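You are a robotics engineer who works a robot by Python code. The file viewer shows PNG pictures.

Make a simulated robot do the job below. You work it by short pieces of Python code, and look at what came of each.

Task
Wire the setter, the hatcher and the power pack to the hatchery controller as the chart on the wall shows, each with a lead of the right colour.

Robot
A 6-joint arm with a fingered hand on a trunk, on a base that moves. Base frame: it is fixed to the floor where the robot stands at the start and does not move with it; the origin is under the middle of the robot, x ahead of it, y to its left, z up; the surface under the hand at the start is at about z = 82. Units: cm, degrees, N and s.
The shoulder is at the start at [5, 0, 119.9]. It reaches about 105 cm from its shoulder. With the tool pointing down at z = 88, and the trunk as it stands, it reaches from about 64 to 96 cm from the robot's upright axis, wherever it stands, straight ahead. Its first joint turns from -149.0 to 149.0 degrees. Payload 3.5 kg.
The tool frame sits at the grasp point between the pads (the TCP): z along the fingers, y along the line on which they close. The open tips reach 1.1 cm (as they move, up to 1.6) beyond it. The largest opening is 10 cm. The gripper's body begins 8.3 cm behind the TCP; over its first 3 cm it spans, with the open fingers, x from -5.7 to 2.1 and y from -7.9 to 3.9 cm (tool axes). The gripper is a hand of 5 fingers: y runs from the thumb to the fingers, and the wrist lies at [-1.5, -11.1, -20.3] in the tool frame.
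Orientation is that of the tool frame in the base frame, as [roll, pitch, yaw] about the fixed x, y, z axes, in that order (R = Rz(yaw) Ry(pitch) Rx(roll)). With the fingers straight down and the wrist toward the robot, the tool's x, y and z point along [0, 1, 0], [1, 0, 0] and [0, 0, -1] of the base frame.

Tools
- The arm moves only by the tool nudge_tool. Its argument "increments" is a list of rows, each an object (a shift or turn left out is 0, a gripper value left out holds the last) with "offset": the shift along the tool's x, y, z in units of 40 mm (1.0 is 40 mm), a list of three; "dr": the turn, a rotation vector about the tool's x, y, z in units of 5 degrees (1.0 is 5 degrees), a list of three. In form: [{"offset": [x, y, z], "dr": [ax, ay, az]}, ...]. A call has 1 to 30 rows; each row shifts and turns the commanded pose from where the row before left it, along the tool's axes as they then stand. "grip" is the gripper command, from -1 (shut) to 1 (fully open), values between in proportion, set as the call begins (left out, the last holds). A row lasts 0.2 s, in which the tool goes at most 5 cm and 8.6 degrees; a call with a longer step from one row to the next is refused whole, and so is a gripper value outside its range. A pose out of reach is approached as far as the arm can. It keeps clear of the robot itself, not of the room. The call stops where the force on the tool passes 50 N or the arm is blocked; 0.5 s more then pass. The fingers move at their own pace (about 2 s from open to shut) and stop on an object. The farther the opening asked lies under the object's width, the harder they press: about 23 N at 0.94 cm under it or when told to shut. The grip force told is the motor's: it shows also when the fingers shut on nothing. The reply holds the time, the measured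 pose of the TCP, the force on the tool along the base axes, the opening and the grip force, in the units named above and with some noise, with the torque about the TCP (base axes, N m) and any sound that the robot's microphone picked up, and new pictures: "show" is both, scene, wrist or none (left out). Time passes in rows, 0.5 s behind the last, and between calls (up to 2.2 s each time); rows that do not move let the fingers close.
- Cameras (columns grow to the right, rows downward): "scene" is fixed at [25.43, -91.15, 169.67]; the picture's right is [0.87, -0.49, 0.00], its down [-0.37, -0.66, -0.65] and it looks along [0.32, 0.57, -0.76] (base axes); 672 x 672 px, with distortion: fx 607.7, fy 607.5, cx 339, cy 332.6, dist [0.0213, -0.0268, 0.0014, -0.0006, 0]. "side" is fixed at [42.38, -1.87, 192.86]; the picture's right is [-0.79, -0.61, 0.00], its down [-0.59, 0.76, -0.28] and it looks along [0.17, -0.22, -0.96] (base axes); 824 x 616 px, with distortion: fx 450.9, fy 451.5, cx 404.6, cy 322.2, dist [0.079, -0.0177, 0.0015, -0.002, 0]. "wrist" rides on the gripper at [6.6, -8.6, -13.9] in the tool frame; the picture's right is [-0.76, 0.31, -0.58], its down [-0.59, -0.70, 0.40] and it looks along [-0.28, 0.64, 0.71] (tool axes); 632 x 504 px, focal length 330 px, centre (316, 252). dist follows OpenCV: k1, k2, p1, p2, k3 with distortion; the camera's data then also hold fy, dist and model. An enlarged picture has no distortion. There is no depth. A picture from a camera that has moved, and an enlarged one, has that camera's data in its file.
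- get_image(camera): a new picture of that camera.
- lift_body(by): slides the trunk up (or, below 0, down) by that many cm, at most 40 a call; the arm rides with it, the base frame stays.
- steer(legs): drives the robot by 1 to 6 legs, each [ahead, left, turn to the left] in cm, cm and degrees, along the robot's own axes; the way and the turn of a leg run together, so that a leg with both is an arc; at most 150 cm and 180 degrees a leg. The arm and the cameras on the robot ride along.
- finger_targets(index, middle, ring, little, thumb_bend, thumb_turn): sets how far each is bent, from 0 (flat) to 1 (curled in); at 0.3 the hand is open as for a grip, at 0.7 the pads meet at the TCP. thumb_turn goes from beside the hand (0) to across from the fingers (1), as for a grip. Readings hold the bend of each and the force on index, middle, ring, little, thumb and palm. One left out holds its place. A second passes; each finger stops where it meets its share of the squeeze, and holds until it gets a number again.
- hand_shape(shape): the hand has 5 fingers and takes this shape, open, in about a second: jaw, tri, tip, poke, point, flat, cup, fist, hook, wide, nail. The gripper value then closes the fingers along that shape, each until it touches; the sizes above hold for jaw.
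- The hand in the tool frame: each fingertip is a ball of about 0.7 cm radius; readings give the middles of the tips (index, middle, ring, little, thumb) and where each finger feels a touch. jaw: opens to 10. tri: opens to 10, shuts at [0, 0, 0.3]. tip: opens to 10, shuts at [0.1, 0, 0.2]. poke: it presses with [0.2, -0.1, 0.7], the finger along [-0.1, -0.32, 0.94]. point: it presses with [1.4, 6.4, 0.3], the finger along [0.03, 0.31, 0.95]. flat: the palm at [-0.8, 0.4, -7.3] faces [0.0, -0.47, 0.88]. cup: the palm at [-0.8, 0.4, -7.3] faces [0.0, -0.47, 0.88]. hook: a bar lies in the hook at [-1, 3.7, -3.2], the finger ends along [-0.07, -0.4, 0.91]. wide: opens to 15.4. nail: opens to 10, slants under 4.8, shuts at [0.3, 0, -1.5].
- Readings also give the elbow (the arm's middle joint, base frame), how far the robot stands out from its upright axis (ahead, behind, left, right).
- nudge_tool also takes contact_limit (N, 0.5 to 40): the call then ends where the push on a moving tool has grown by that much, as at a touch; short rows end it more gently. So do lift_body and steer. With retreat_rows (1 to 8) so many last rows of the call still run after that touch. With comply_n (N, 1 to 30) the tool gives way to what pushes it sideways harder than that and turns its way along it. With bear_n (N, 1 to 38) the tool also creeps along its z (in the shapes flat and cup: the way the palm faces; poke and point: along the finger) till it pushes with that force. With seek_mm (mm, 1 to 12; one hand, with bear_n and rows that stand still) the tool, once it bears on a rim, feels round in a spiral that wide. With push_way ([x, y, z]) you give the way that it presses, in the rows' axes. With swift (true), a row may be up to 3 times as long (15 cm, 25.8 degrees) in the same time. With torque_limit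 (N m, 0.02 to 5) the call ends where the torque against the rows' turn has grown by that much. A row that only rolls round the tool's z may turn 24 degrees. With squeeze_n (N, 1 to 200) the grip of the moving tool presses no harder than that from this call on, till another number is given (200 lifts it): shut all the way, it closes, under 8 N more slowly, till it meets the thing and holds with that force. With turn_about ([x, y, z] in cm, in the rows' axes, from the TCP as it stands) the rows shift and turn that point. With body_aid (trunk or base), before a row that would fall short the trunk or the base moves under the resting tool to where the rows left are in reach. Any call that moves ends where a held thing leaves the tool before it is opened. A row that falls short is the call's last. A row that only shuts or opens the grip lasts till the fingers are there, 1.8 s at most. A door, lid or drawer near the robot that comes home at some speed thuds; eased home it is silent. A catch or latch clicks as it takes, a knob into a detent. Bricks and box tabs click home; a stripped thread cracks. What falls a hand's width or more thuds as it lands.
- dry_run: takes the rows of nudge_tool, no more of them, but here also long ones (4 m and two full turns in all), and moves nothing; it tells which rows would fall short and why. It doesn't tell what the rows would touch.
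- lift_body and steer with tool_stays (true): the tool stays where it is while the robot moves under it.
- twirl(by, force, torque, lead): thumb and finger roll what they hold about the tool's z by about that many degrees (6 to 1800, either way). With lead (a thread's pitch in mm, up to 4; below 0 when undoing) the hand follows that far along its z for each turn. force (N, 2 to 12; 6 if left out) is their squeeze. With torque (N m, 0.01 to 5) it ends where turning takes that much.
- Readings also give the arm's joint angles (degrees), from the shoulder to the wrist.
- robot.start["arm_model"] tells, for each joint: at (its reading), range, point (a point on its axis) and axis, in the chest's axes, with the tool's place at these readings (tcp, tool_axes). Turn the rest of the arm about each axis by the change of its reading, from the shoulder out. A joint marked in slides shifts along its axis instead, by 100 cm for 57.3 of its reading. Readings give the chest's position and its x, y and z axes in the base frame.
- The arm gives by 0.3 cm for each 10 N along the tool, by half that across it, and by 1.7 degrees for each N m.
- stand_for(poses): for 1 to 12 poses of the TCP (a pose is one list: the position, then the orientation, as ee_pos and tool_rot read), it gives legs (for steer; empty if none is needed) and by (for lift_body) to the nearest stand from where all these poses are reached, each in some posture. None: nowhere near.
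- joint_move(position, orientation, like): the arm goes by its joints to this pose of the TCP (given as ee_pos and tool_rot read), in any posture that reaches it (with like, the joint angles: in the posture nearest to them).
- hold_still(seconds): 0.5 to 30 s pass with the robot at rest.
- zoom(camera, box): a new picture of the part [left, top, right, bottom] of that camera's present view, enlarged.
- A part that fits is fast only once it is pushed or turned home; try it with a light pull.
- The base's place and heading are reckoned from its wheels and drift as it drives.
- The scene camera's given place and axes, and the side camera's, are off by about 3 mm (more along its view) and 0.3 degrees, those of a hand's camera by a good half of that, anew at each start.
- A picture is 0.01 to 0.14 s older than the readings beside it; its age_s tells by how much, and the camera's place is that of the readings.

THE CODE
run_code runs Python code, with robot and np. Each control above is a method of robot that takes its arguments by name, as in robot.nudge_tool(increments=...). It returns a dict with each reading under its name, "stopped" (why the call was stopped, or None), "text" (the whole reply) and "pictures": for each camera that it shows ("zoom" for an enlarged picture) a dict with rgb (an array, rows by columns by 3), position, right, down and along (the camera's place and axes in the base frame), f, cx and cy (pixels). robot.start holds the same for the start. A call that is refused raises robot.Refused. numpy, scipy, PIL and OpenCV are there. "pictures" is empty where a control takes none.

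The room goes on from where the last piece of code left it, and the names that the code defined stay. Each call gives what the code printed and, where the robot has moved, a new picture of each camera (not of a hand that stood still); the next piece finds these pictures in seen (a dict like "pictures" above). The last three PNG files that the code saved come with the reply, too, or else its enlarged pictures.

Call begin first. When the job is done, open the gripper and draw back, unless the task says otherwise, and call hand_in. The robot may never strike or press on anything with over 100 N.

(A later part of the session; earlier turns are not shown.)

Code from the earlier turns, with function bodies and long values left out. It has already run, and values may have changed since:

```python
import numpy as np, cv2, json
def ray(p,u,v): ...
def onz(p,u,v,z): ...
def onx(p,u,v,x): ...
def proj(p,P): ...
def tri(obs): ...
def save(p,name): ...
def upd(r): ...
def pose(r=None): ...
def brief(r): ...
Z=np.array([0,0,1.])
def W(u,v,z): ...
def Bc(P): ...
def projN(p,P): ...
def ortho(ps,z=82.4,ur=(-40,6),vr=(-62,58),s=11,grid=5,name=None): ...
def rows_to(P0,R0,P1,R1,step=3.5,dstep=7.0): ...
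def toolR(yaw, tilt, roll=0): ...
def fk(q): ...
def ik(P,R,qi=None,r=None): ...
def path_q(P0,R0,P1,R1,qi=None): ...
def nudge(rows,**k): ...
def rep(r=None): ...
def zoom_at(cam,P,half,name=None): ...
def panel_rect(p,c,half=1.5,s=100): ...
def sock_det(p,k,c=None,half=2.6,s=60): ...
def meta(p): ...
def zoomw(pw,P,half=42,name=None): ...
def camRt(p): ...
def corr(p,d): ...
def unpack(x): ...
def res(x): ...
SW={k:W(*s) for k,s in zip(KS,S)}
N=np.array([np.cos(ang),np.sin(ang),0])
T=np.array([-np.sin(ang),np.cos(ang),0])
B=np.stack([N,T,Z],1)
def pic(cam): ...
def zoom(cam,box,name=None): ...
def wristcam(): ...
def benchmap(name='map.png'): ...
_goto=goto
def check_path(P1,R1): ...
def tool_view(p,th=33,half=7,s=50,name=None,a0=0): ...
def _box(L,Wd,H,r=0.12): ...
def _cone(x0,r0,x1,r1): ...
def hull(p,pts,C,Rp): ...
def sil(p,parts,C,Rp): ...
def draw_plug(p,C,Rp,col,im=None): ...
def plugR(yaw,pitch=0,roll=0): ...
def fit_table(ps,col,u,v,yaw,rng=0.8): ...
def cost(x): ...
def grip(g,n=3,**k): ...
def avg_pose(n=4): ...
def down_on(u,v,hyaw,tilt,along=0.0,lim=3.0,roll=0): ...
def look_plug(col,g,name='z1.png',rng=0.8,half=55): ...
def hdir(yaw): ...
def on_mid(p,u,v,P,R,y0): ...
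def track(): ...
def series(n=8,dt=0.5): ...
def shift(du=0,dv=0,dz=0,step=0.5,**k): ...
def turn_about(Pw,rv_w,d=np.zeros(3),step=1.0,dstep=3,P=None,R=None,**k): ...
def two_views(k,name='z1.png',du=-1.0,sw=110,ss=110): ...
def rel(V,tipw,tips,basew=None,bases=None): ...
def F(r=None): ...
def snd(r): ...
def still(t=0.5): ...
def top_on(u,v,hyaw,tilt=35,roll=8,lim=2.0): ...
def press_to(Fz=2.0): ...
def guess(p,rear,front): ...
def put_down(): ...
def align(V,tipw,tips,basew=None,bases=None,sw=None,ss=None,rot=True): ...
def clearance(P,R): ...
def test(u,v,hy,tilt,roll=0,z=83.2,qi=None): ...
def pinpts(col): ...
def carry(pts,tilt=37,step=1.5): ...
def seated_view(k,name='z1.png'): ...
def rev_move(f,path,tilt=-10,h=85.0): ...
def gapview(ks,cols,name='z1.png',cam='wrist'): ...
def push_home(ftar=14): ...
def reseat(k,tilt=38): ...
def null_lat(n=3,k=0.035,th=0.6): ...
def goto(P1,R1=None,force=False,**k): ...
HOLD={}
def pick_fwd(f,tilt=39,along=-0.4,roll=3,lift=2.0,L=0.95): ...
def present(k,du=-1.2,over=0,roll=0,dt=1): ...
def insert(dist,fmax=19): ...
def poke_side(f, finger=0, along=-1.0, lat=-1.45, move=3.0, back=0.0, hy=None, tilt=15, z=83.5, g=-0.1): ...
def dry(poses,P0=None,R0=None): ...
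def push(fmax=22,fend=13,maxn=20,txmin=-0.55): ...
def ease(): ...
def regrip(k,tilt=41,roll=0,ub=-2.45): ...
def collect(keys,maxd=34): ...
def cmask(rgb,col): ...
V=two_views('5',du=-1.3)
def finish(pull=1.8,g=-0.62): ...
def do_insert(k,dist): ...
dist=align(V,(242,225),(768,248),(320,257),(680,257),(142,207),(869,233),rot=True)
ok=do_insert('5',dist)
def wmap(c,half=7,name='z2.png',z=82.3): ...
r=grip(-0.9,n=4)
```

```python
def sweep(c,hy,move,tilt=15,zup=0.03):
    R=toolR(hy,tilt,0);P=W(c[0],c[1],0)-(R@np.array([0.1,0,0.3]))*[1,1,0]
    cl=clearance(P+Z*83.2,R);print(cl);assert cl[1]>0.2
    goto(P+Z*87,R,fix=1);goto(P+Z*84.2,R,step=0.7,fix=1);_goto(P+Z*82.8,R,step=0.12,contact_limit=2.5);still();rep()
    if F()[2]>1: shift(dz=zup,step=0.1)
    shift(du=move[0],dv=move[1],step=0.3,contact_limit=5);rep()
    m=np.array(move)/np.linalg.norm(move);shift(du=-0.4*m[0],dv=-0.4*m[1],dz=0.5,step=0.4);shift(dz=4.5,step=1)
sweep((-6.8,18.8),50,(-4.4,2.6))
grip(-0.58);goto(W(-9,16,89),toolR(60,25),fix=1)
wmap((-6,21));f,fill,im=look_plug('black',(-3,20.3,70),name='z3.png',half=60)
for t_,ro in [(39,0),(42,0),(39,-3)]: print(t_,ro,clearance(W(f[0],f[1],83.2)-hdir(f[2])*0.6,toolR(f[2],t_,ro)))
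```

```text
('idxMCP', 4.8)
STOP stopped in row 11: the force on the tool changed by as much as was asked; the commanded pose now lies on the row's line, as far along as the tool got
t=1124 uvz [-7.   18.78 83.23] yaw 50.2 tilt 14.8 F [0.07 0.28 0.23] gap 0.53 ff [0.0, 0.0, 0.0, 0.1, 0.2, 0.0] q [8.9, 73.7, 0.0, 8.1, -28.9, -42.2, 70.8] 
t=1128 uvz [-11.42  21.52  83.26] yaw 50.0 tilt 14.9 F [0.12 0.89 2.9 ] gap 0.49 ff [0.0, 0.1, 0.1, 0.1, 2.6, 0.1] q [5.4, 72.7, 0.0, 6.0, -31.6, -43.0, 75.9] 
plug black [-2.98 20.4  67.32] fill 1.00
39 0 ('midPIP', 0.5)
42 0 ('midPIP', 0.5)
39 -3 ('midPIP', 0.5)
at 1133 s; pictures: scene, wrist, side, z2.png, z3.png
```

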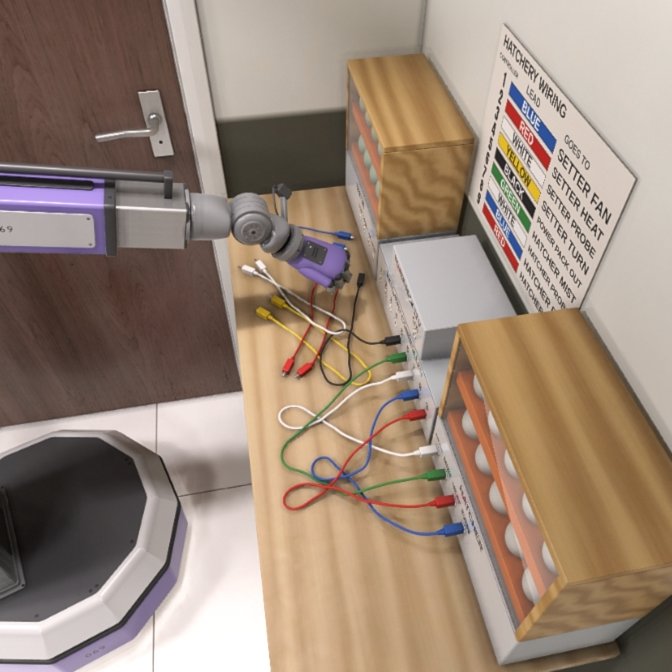

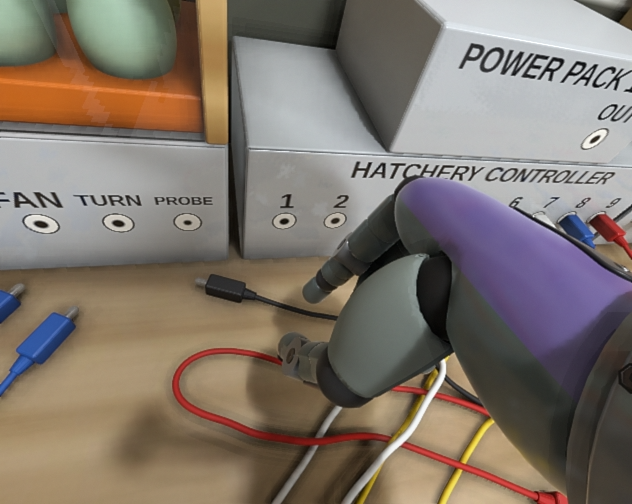

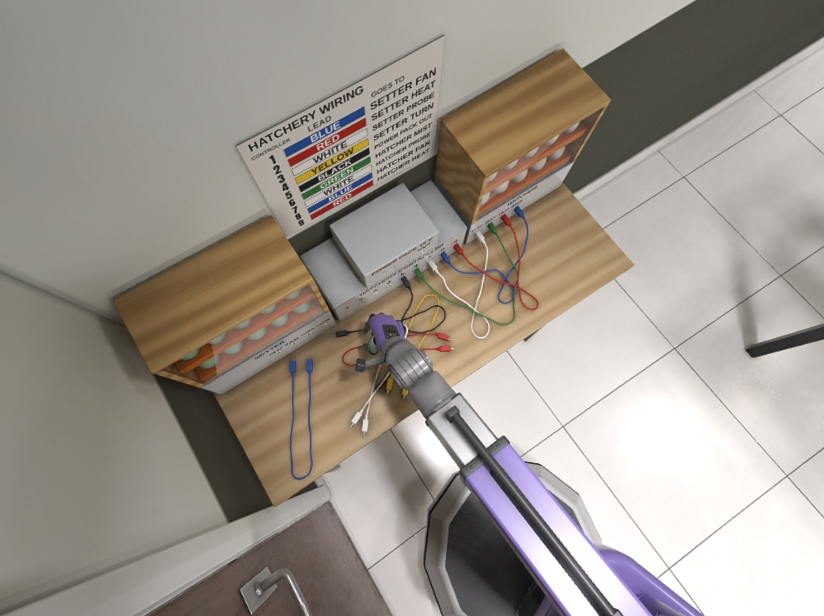

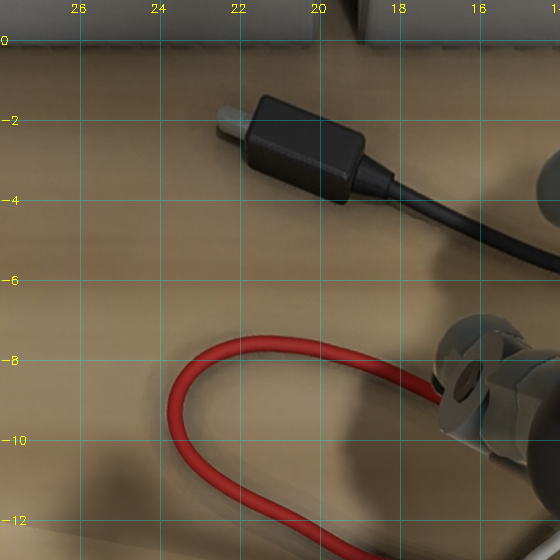

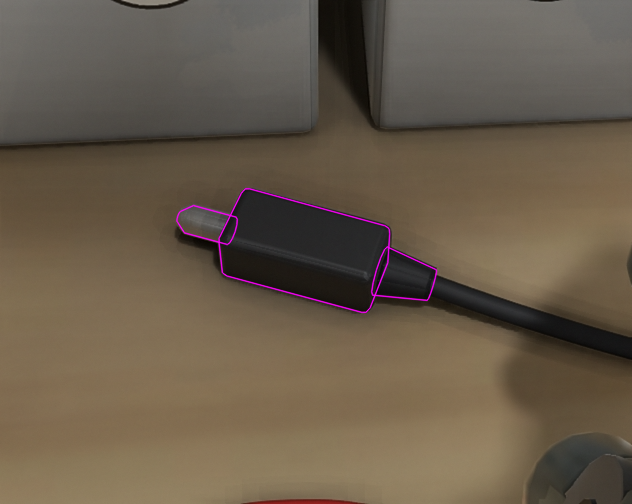

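```python
R=toolR(66,39,0);goto(W(f[0]-2.2,f[1]-0.5,87),R,fix=1)
r=_goto(W(f[0]-0.25,f[1]-0.55,86),R,step=0.3,contact_limit=3);rep();assert not r['stopped']
pick_fwd((f[0],f[1],66),along=-0.4,roll=0,lift=0.8)
shift(du=-2.5,dz=2.0,step=0.7)
carry([(-9,15,91,30),(-9,4,95,0),(-8,-6,95.5,0)],tilt=40)
V=present('out')
```

```text
t=1137 uvz [-3.21 20.14 85.98] yaw 65.8 tilt 39.3 F [-0.66 -0.22  0.5 ] gap 1.9 ff [0.1, 0.0, 0.1, 0.1, 0.0, 0.0] q [17.6, 72.2, 0.0, 8.2, 29.8, -24.0, 16.8] 
clear ('midPIP', 0.3)
Traceback (most recent call last):
  File "code87", line 4, in <module>
    pick_fwd((f[0],f[1],66),along=-0.4,roll=0,lift=0.8)
    ~~~~~~~~^^^^^^^^^^^^^^^^^^^^^^^^^^^^^^^^^^^^^^^^^^^
  File "code67", line 4, in pick_fwd
    hy=f[2];R=toolR(hy,tilt,roll);c=clearance(W(f[0],f[1],83.2),R);print('clear',c);assert c[1]>0.3
                                                                                           ^^^^^^^^
AssertionError
at 1137 s; pictures: scene, wrist, side
```

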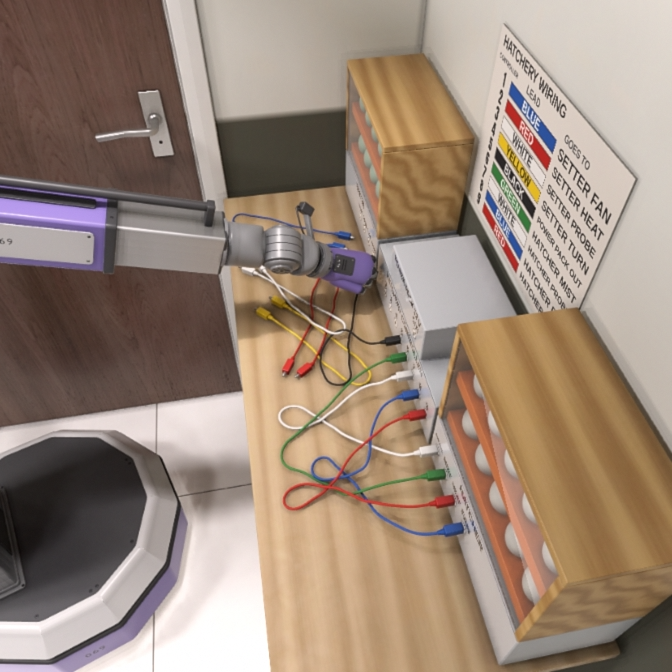

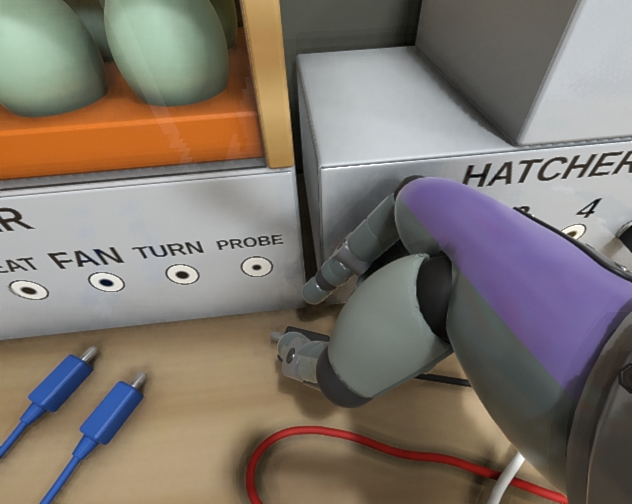

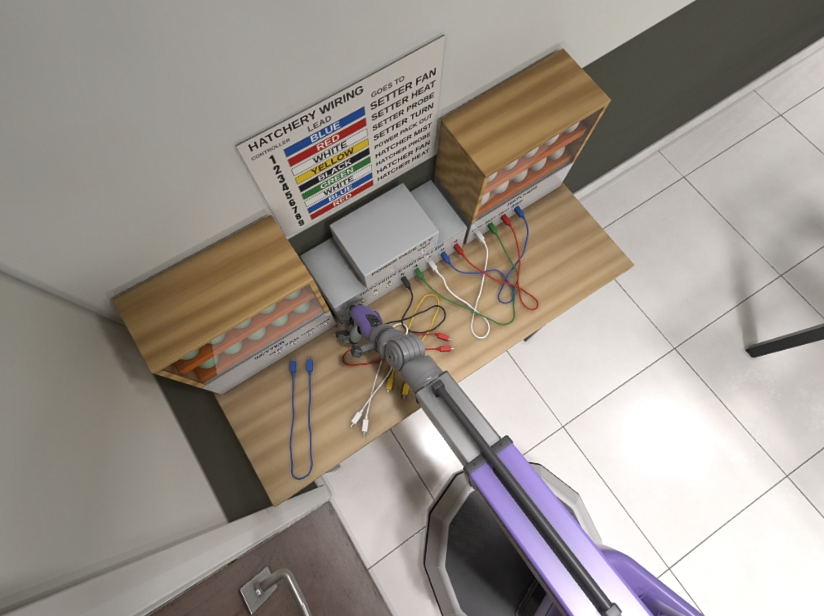

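```python
def pick_fwd(f,tilt=39,along=-0.4,roll=3,lift=2.0,L=0.95,hover=True):
    hy=f[2];R=toolR(hy,tilt,roll);Pg=W(f[0],f[1],0)+hdir(hy)*(along-0.22)
    c=clearance(Pg+Z*83.2,R);print('clear',c);assert c[1]>0.3
    if hover: goto(Pg+Z*87,R)
    down_on(f[0],f[1],hy,tilt,along=along,roll=roll)
    for i in range(3):
        r=still()
        if F()[2]>1.0: break
        shift(dz=-0.07,step=0.07)
    zt=Bc(avg_pose(2)[0])[2];print('z %.2f'%zt,F())
    r=grip(-1,n=7,squeeze_n=200);rep();print(r['fingertips'][0],r['fingertips'][4],r.get('touch'))
    assert min(r['finger forces'][0],r['finger forces'][4])>3
    t=np.radians(tilt);ym=(r['fingertips'][0][1]+r['fingertips'][4][1])/2
    HOLD['tip']=np.array([0.05,ym,0.3])+(1.35-along+L)*np.array([np.cos(t),0,np.sin(t)])-(zt-0.2-82.6)*np.array([np.sin(t),0,-np.cos(t)]);HOLD['tilt']=tilt
    shift(dz=lift,step=0.6)
pick_fwd((f[0],f[1],66),along=-0.4,roll=0,lift=0.8,hover=False)
shift(du=-2.5,dz=2.0,step=0.7)
carry([(-9,15,91,30),(-9,4,95,0),(-8,-6,95.5,0)],tilt=40)
V=present('out',dt=0)
```

```text
clear ('midPIP', 0.6)
STOP stopped in row 10: the force on the tool changed by as much as was asked; the commanded pose now lies on the row's line, as far along as the tool got
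t=1143 uvz [-3.09 19.75 83.18] yaw 66.0 tilt 39.2 F [ 1.2  -0.12  0.5 ] gap 2.05 ff [0.0, 0.0, 0.0, 0.1, 0.8, 0.0] q [17.7, 69.9, 0.0, 8.8, 32.4, -22.7, 13.8] stopped in row 10: the force on the tool changed by as much as was asked; the commanded pose now lies on the row's line, as far along as the tool got
err [ 0.15 -0.08] touch [None, None, None, None, [-0.53, -1.89, 1.27]]
z 83.19 [0.11 0.04 2.12]
t=1148 uvz [-3.34 19.87 83.13] yaw 66.1 tilt 39.1 F [-0.15 -0.03  0.58] gap 1.25 ff [7.5, 0.0, 0.0, 0.0, 7.5, 0.0] q [17.7, 69.8, 0.0, 8.8, 32.5, -22.6, 13.7] 
[0.06, 1.43, 0.32] [0.15, -0.9, 0.2] [[0.14, 0.9, 0.32], None, None, None, [0.12, -0.3, 0.22]]
t=1154 uvz [-9.13 15.03 90.95] yaw 30.1 tilt 39.9 F [ 0.35  0.22 -0.6 ] gap 1.29 ff [7.5, 0.1, 0.0, 0.1, 7.4, 0.0] q [10.9, 74.6, 0.0, 3.3, -42.2, -32.9, 108.8] 
t=1159 uvz [-9.13  4.2  95.08] yaw -0.4 tilt 39.8 F [0.63 0.32 0.3 ] gap 1.3 ff [7.5, 0.0, 0.0, 0.1, 7.9, 0.1] q [13.8, 79.6, 0.0, 4.8, -51.0, -55.9, 129.9] 
t=1163 uvz [-7.67 -6.26 95.57] yaw 0.1 tilt 40.0 F [ 0.28  1.04 -0.1 ] gap 1.29 ff [7.5, 0.0, 0.0, 0.0, 8.1, 0.1] q [24.4, 80.3, 0.0, 5.5, -47.1, -48.0, 120.3] 
t=1168 uvz [-4.22 -5.95 95.5 ] yaw 0.1 tilt 38.9 F [ 0.17  0.18 -0.16] gap 1.3 ff [7.7, 0.1, 0.1, 0.0, 7.6, 0.1] q [23.7, 81.1, 0.0, 7.6, -46.7, -50.0, 119.2] 
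socket px [139.03 211.68] [872.95 232.24] 0.87 0.62 tri [-0.   -0.06  0.07]
at 1169 s; pictures: scene, wrist, side, z1.png
```

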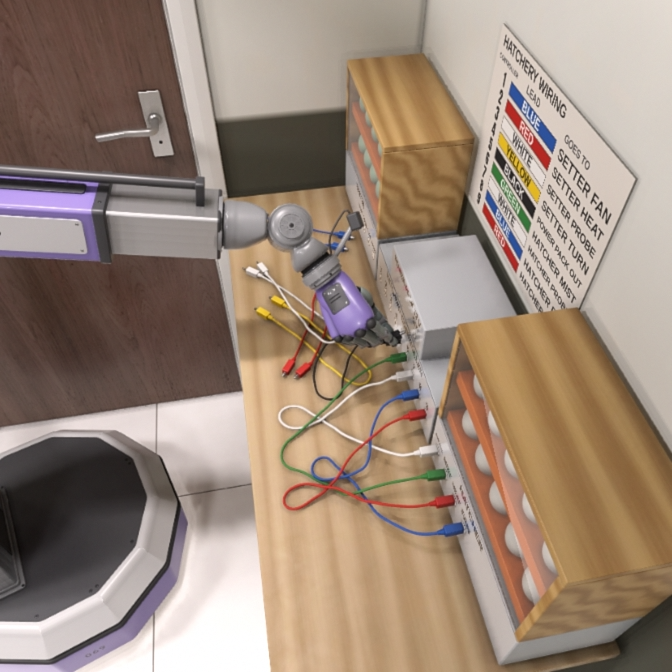

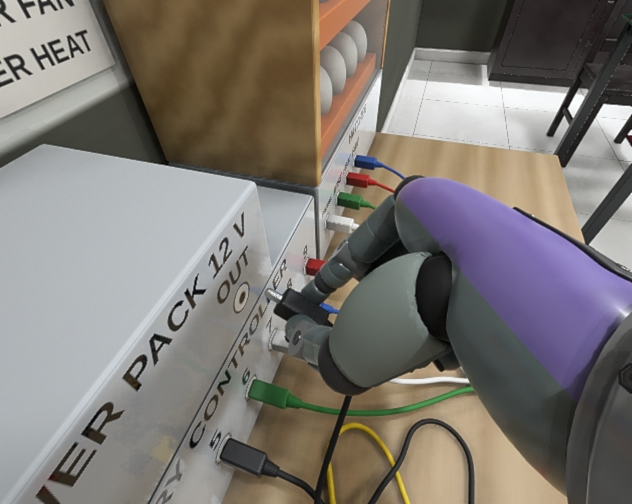

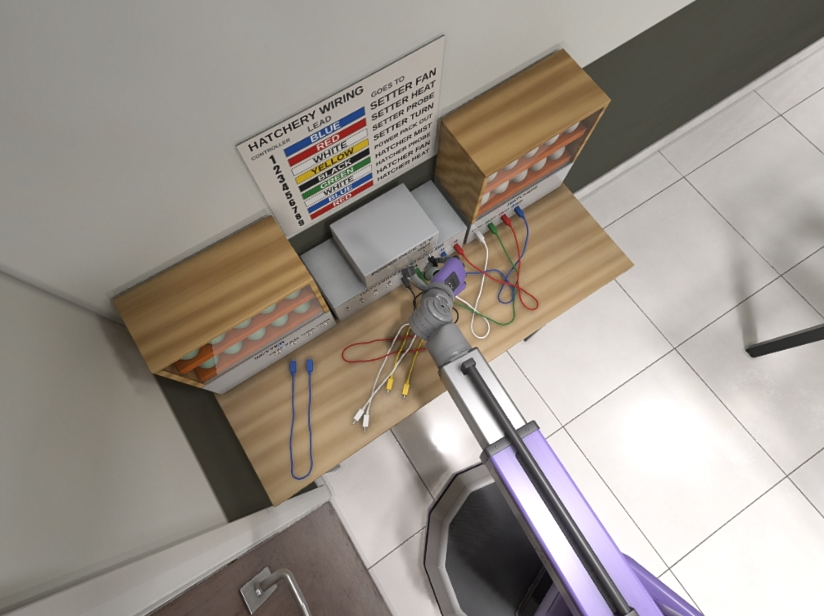

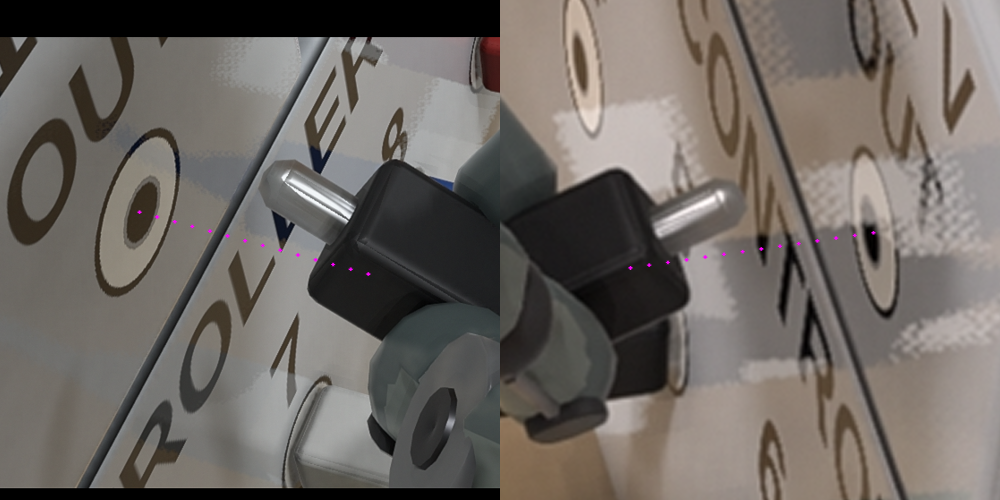

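```python
V[0]['sock']=np.array([143,213.]);V[1]['sock']=np.array([371,234.])
d,t,yp=rel(V,(263,177),(745,197),(345,223),(658,229))
turn_about(t,T*yp[1]-Z*yp[0]*0.8,B@np.array([0,-d[1],-d[2]]),step=0.5);still(1.0);rep();print(clearance(pose()[0]+N*2.2,pose()[1]))
V=two_views('out',du=-1.3)
```

```text
tip-socket [-1.48 -0.14  1.05] e [0.01, 0.01] len 0.95 yaw -3.1 pitch 22.7 e [0.0, 0.0]
t=1174 uvz [-4.34 -5.69 95.68] yaw 2.6 tilt 16.2 F [0.05 0.45 0.06] gap 1.29 ff [7.5, 0.0, 0.0, 0.1, 8.0, 0.0] q [23.6, 85.7, 0.0, 10.8, -36.8, -69.1, 96.2] 
('thumb', 1.7)
socket px [140.31 193.52] [872.95 232.22] 0.51 0.62 tri [ 0.    0.02 -0.02]
at 1174 s; pictures: scene, wrist, side, z1.png
```

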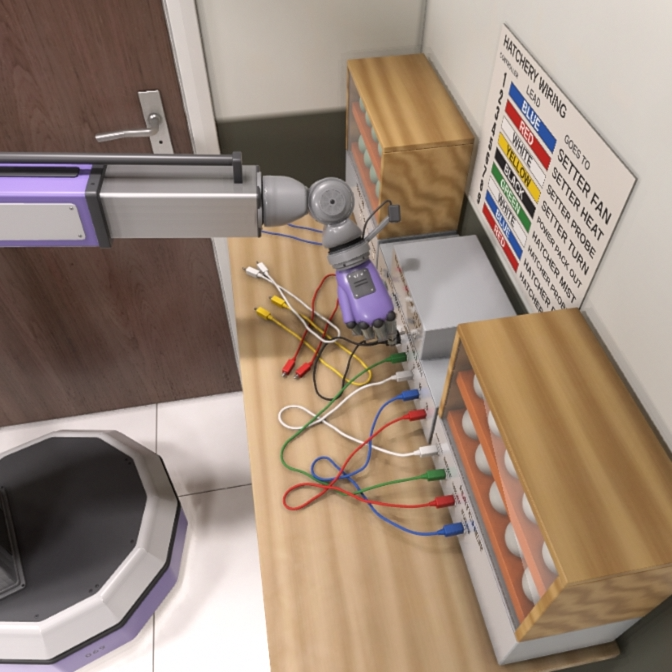

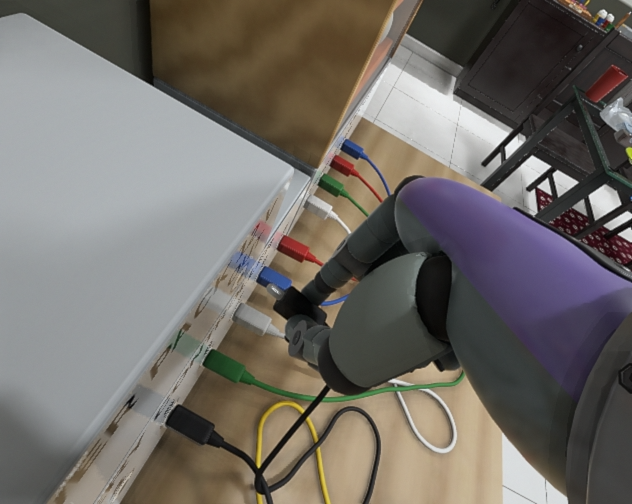

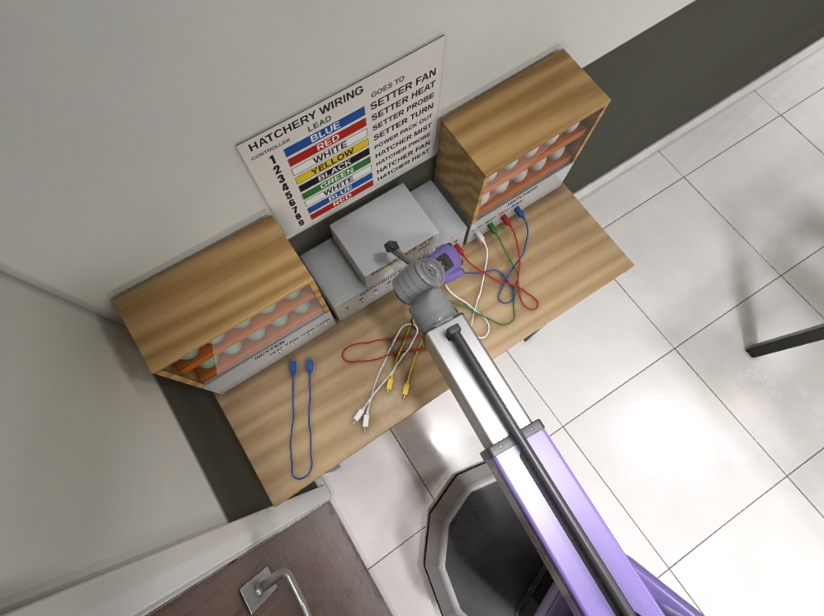

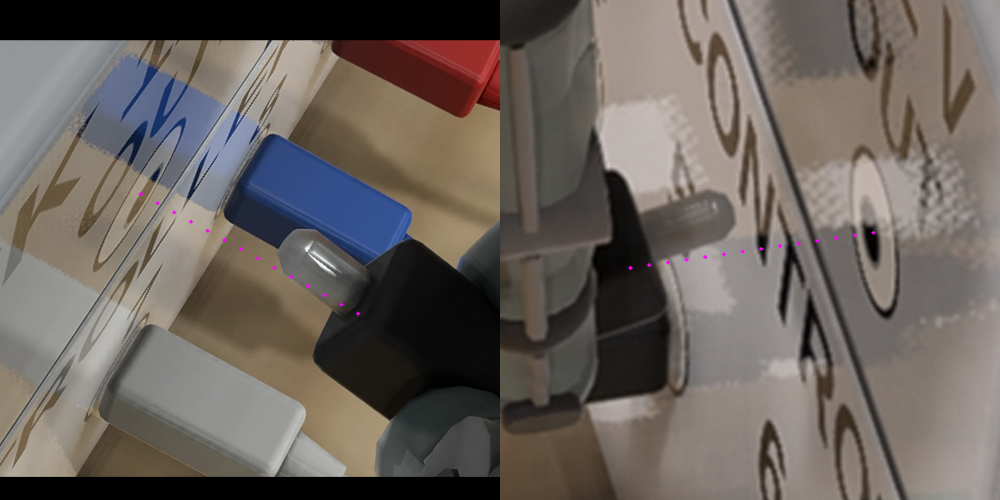

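```python
V[0]['sock']=np.array([143,195.]);V[1]['sock']=np.array([371,234.])
d,t,yp=rel(V,(284,240),(734,208),(357,293),(642,238))
# aim the centre of the rounded end at the hole
pr=np.radians(yp[1]);dzc=0.25*np.sin(pr)
shift(0,-d[1],-d[2]+dzc,step=0.3);shift(du=-d[0]-0.6,step=0.3);still(1);rep()
V=two_views('out',du=-1.3)
```

```text
tip-socket [-1.52  0.05  0.68] e [0.04, 0.04] len 0.97 yaw 0.7 pitch 15.4 e [0.01, 0.01]
t=1179 uvz [-3.43 -5.85 95.01] yaw 2.6 tilt 16.2 F [0.23 0.32 0.  ] gap 1.51 ff [8.9, 0.0, 0.1, 0.0, 9.1, 0.1] q [23.7, 85.2, 0.0, 11.3, -36.9, -68.6, 96.5] 
socket px [148.08 177.37] [872.92 231.77] 0.28 0.62 tri [-0.01 -0.1   0.13]
at 1179 s; pictures: scene, wrist, side, z1.png
```

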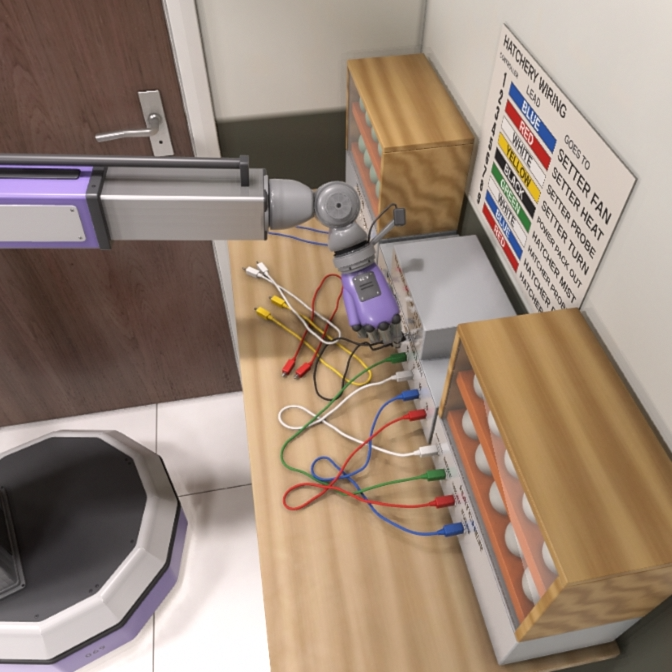

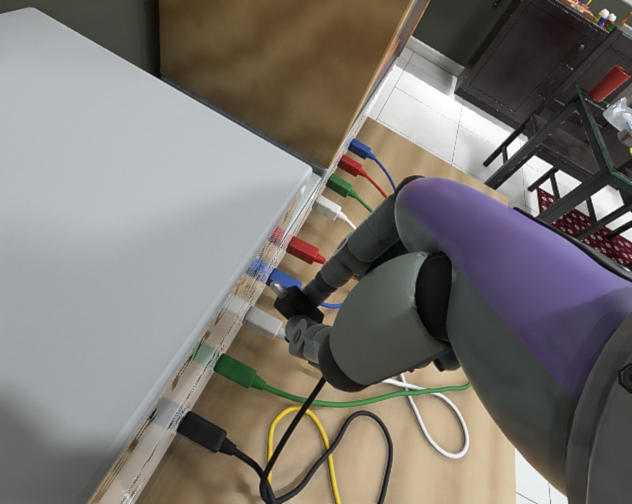

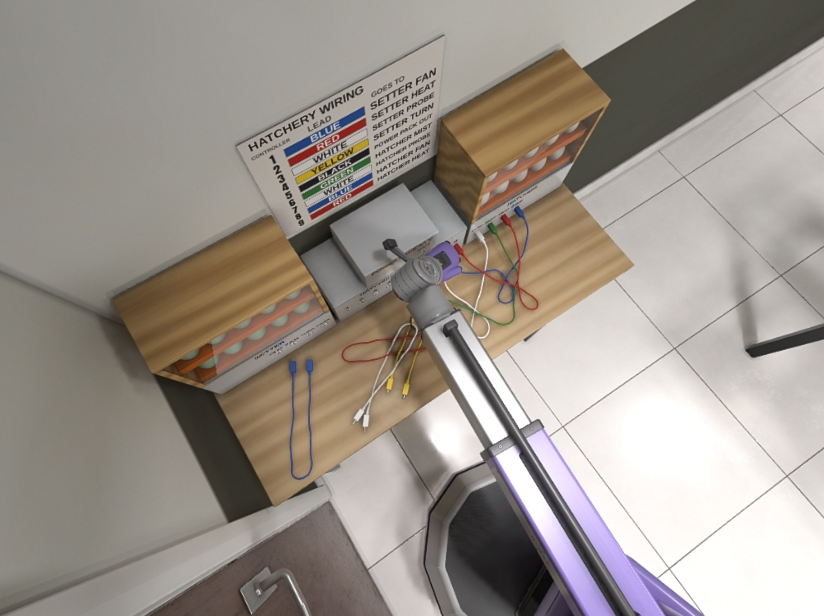

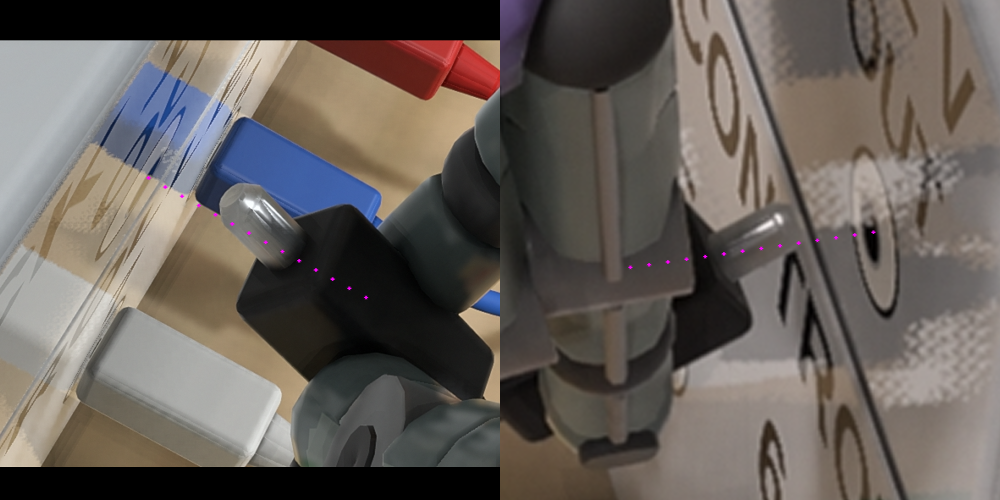

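```python
import inspect
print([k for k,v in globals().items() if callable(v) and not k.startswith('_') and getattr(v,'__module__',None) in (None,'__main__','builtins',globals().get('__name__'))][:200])
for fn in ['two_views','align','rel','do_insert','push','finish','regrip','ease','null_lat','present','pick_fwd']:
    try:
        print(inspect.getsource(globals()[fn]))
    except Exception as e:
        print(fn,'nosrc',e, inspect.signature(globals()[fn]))
rep()
V=two_views('out')
```

```text
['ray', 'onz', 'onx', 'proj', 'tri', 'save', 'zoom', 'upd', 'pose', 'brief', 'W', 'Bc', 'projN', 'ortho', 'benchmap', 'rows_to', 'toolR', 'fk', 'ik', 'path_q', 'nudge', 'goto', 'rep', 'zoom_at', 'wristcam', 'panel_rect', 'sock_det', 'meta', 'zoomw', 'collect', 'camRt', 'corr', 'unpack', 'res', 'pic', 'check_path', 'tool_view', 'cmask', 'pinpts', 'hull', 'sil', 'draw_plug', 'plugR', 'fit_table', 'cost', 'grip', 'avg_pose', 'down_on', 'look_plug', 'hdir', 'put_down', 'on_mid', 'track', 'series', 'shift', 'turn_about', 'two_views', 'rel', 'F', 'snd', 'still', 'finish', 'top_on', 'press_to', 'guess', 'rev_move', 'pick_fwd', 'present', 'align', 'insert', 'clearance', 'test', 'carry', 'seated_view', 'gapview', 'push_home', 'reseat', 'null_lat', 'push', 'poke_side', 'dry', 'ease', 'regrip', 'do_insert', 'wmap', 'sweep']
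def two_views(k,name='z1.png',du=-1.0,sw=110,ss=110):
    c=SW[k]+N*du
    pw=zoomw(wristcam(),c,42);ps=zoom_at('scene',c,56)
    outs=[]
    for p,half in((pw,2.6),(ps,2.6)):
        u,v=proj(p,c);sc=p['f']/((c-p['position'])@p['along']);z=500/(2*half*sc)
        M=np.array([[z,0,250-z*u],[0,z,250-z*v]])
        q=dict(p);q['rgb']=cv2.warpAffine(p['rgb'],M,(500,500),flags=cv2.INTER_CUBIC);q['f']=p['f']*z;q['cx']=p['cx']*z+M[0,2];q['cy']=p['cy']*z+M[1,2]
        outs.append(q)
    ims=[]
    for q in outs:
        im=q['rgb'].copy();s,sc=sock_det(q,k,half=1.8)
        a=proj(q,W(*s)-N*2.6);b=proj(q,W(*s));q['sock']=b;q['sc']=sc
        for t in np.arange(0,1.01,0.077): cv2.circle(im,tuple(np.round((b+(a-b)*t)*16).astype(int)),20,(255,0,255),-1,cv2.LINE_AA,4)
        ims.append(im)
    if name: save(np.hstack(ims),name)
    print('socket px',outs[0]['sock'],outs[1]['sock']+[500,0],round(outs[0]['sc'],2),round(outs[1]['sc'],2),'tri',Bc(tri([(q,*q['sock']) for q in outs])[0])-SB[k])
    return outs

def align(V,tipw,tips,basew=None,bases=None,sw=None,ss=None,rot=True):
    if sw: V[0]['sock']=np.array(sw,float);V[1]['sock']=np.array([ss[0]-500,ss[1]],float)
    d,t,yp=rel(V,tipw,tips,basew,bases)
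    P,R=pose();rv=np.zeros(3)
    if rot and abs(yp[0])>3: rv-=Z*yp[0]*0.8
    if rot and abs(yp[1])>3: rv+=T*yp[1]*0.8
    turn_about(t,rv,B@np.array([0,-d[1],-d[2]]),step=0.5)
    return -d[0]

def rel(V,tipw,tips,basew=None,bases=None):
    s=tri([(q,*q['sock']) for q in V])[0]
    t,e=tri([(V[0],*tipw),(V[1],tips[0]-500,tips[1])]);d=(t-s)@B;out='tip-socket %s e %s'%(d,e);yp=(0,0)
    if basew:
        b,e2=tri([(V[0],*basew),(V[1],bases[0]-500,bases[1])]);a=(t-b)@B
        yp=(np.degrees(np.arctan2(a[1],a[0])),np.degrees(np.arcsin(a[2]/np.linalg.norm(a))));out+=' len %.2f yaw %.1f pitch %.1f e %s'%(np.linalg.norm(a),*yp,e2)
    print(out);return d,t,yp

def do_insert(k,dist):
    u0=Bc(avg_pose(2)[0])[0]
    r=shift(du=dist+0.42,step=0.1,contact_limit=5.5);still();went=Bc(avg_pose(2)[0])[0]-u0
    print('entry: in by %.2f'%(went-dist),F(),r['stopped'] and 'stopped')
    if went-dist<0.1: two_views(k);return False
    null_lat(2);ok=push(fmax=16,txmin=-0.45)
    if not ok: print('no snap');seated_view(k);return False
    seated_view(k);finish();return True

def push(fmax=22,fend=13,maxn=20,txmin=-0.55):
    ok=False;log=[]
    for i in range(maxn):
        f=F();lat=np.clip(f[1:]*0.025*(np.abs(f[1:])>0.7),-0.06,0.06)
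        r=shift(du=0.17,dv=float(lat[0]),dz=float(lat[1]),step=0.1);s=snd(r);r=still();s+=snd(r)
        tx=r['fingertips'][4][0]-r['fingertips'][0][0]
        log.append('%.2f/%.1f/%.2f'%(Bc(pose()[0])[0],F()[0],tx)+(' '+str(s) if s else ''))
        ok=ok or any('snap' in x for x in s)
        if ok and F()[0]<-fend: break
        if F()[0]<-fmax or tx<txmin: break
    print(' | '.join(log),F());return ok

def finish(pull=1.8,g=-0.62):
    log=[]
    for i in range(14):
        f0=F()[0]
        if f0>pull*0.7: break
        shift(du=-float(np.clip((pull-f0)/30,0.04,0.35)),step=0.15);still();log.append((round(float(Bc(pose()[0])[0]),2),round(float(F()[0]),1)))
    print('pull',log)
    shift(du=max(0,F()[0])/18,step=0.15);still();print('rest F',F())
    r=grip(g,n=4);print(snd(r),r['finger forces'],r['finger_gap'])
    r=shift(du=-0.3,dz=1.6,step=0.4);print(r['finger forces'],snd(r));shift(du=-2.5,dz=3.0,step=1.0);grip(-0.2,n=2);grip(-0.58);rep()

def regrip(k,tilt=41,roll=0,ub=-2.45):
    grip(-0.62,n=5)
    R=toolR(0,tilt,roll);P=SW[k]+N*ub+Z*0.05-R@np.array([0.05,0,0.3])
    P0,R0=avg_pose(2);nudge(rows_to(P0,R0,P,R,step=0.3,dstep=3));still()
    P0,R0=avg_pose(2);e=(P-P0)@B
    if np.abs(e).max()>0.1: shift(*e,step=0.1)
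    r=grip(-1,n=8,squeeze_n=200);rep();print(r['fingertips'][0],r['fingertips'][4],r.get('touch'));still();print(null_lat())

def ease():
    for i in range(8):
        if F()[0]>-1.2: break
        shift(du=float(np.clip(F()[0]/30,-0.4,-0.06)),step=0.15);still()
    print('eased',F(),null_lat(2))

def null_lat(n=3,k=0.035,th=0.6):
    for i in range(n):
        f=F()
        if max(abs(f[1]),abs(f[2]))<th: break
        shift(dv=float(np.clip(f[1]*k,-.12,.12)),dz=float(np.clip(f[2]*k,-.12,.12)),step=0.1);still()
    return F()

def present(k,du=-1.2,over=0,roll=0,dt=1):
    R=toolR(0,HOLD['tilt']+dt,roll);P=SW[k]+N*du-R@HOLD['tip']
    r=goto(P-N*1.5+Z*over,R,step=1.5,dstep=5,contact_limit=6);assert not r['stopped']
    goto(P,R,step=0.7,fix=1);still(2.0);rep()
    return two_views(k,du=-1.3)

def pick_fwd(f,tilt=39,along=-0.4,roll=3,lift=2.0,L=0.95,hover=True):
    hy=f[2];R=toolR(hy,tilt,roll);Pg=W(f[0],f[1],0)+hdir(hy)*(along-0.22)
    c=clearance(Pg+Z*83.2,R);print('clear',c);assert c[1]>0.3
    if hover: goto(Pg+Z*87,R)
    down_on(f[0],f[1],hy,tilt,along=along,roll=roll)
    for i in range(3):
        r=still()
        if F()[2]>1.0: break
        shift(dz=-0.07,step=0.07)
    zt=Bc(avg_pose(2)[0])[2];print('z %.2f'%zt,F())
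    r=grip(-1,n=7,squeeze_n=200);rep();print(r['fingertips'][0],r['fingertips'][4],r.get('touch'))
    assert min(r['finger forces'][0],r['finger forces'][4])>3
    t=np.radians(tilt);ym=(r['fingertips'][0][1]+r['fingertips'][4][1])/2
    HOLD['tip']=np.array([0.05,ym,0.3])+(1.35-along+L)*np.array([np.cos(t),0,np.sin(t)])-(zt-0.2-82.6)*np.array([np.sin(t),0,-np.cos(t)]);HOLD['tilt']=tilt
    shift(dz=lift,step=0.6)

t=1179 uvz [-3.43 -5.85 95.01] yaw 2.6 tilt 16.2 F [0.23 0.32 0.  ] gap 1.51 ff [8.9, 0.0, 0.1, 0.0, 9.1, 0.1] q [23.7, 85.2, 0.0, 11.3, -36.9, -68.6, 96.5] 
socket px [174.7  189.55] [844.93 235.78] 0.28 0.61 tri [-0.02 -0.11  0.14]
at 1182 s; pictures: z1.png
```

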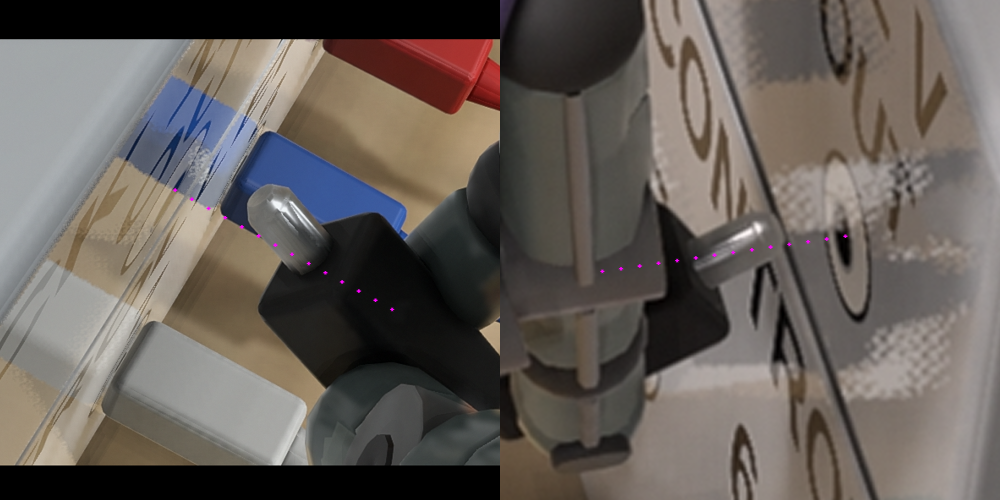

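```python
p=zoom_at('scene',W(-8,-3,88),150)
save(p['rgb'],'z1.png')
p2=robot.get_image(camera='wrist')['pictures']['wrist'];save(p2['rgb'],'z2.png')
p3=zoom_at('side',W(-8,0,85),150);save(p3['rgb'],'z3.png')
```

```text
at 1185 s; pictures: z1.png, z2.png, z3.png
```

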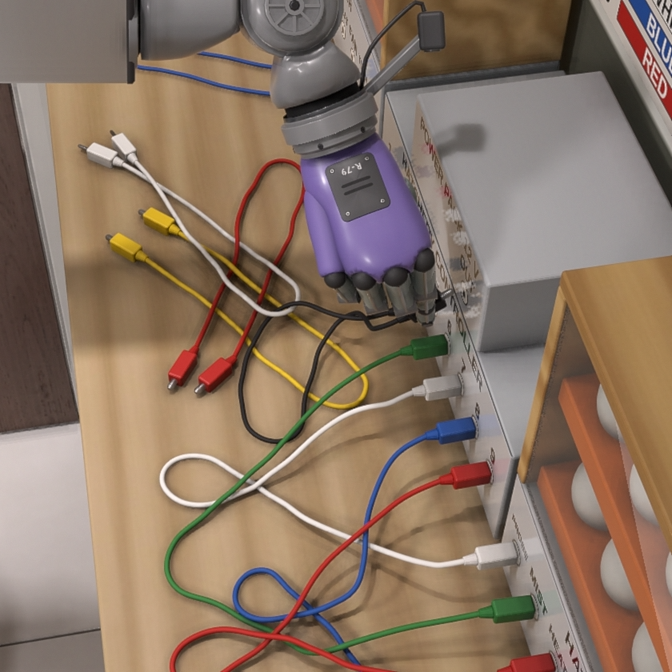

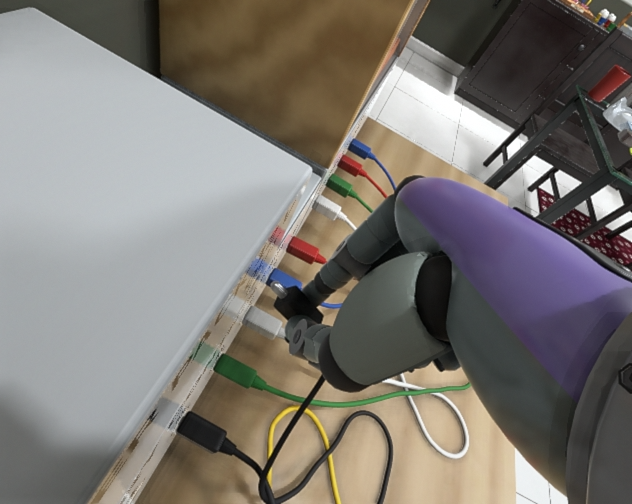

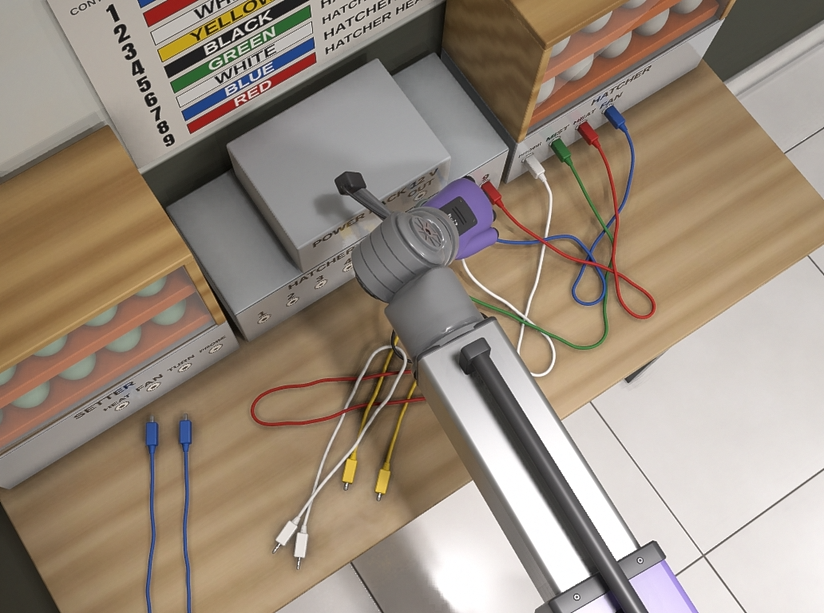

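```python
V=two_views('out',name=None)
V[0]['sock']=proj(V[0],SW['out']);print(V[0]['sock'],proj(V[1],SW['out']),V[1]['sock'])
ims=[cv2.resize(q['rgb'][130:330,150:400],None,fx=3,fy=3,interpolation=cv2.INTER_CUBIC) for q in V]
save(np.hstack(ims),'z1.png')
r=still();print(r['fingertips'],r.get('touch'))
```

```text
socket px [177.71 185.2 ] [844.93 235.75] 0.28 0.62 tri [-0.03 -0.15  0.19]
[165.38 203.49] [343.13 236.55] [344.93 235.75]
[[0.06, 1.43, 0.32], [-0.81, -1.58, -4.94], [-2.33, -1.87, -5.52], [-3.17, -1.73, -6.32], [0.11, -0.8, 0.18]] [[0.07, 0.96, 0.35], None, None, None, [0.14, -0.33, 0.31]]
at 1188 s; pictures: scene, wrist, side, z1.png
```

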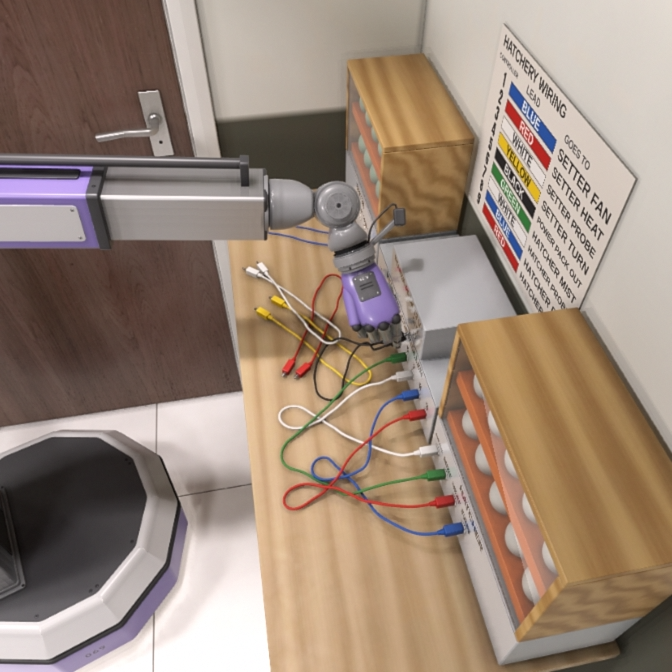

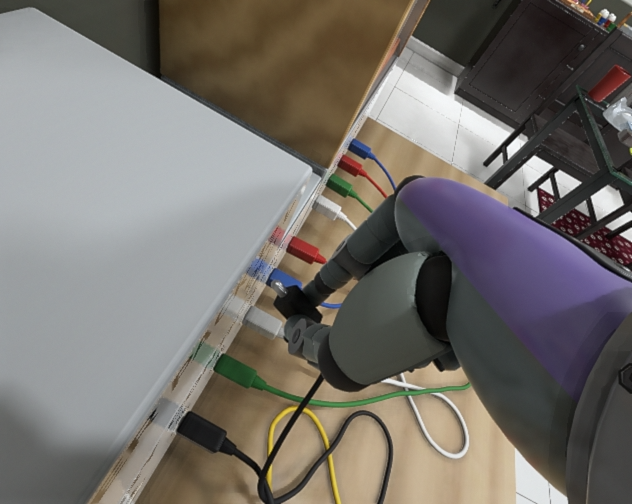

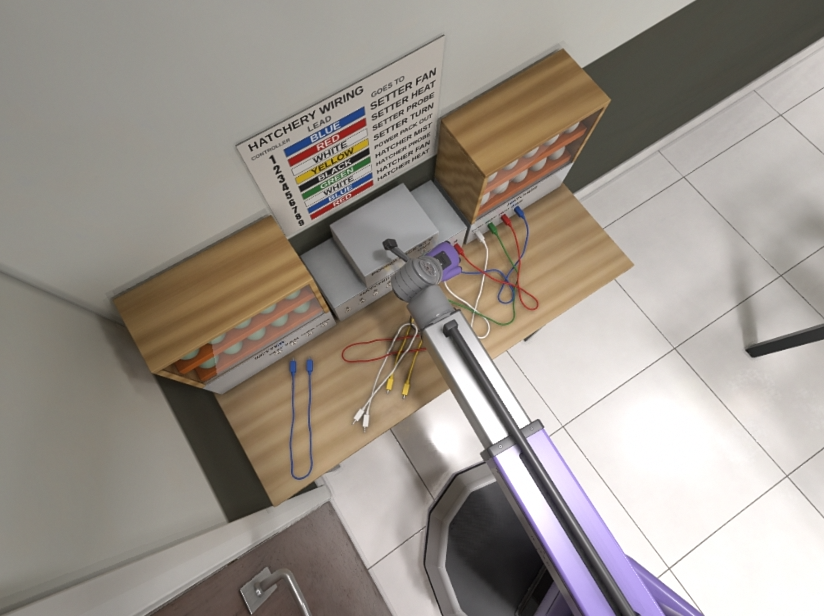

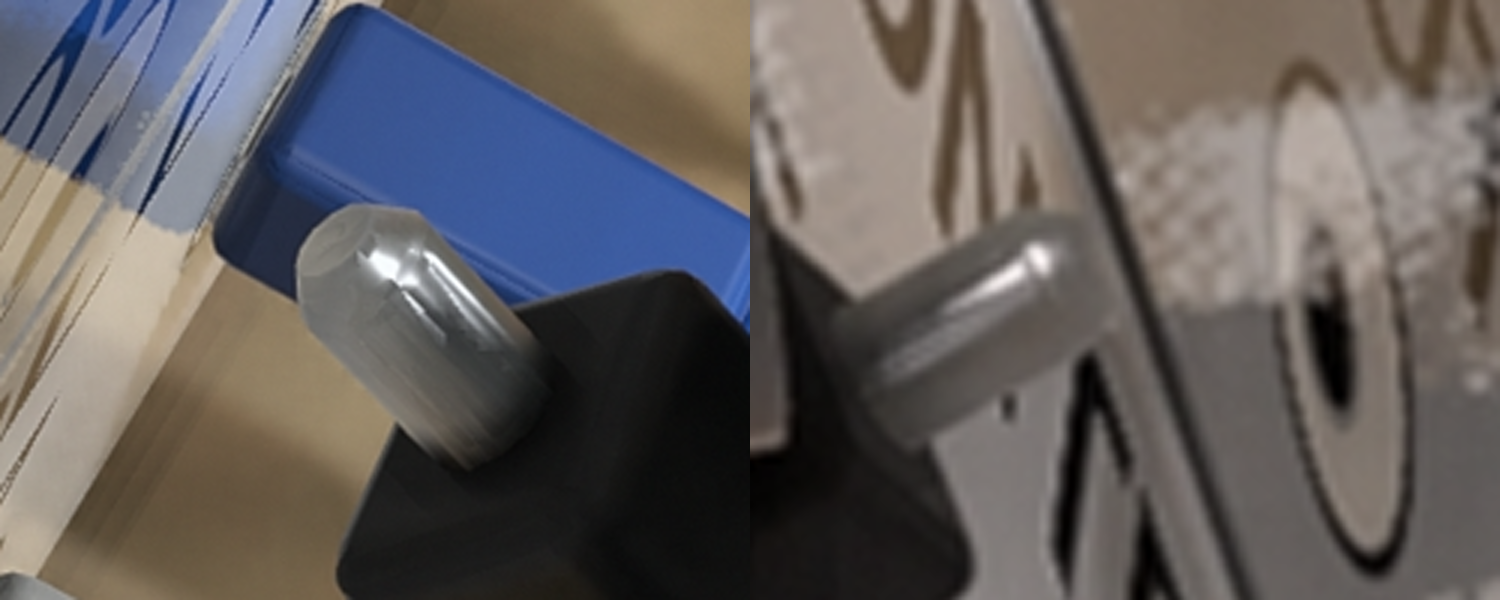

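```python
d,t,yp=rel(V,(262,208),(767,215),(312,267),(690,257))
print(Bc(t),Bc(pose()[0]))
P,R=pose();print('pinch',Bc(P+R@np.array([0.1,0.3,0.33])))
```

```text
tip-socket [-0.91 -0.11  0.65] e [0.0, 0.0] len 0.92 yaw -1.3 pitch 34.6 e [0.01, 0.01]
[-0.89 -6.12 95.63] [-3.43 -5.85 95.01]
pinch [-3.23 -6.14 94.72]
at 1188 s; pictures: none, as the robot has not moved
```

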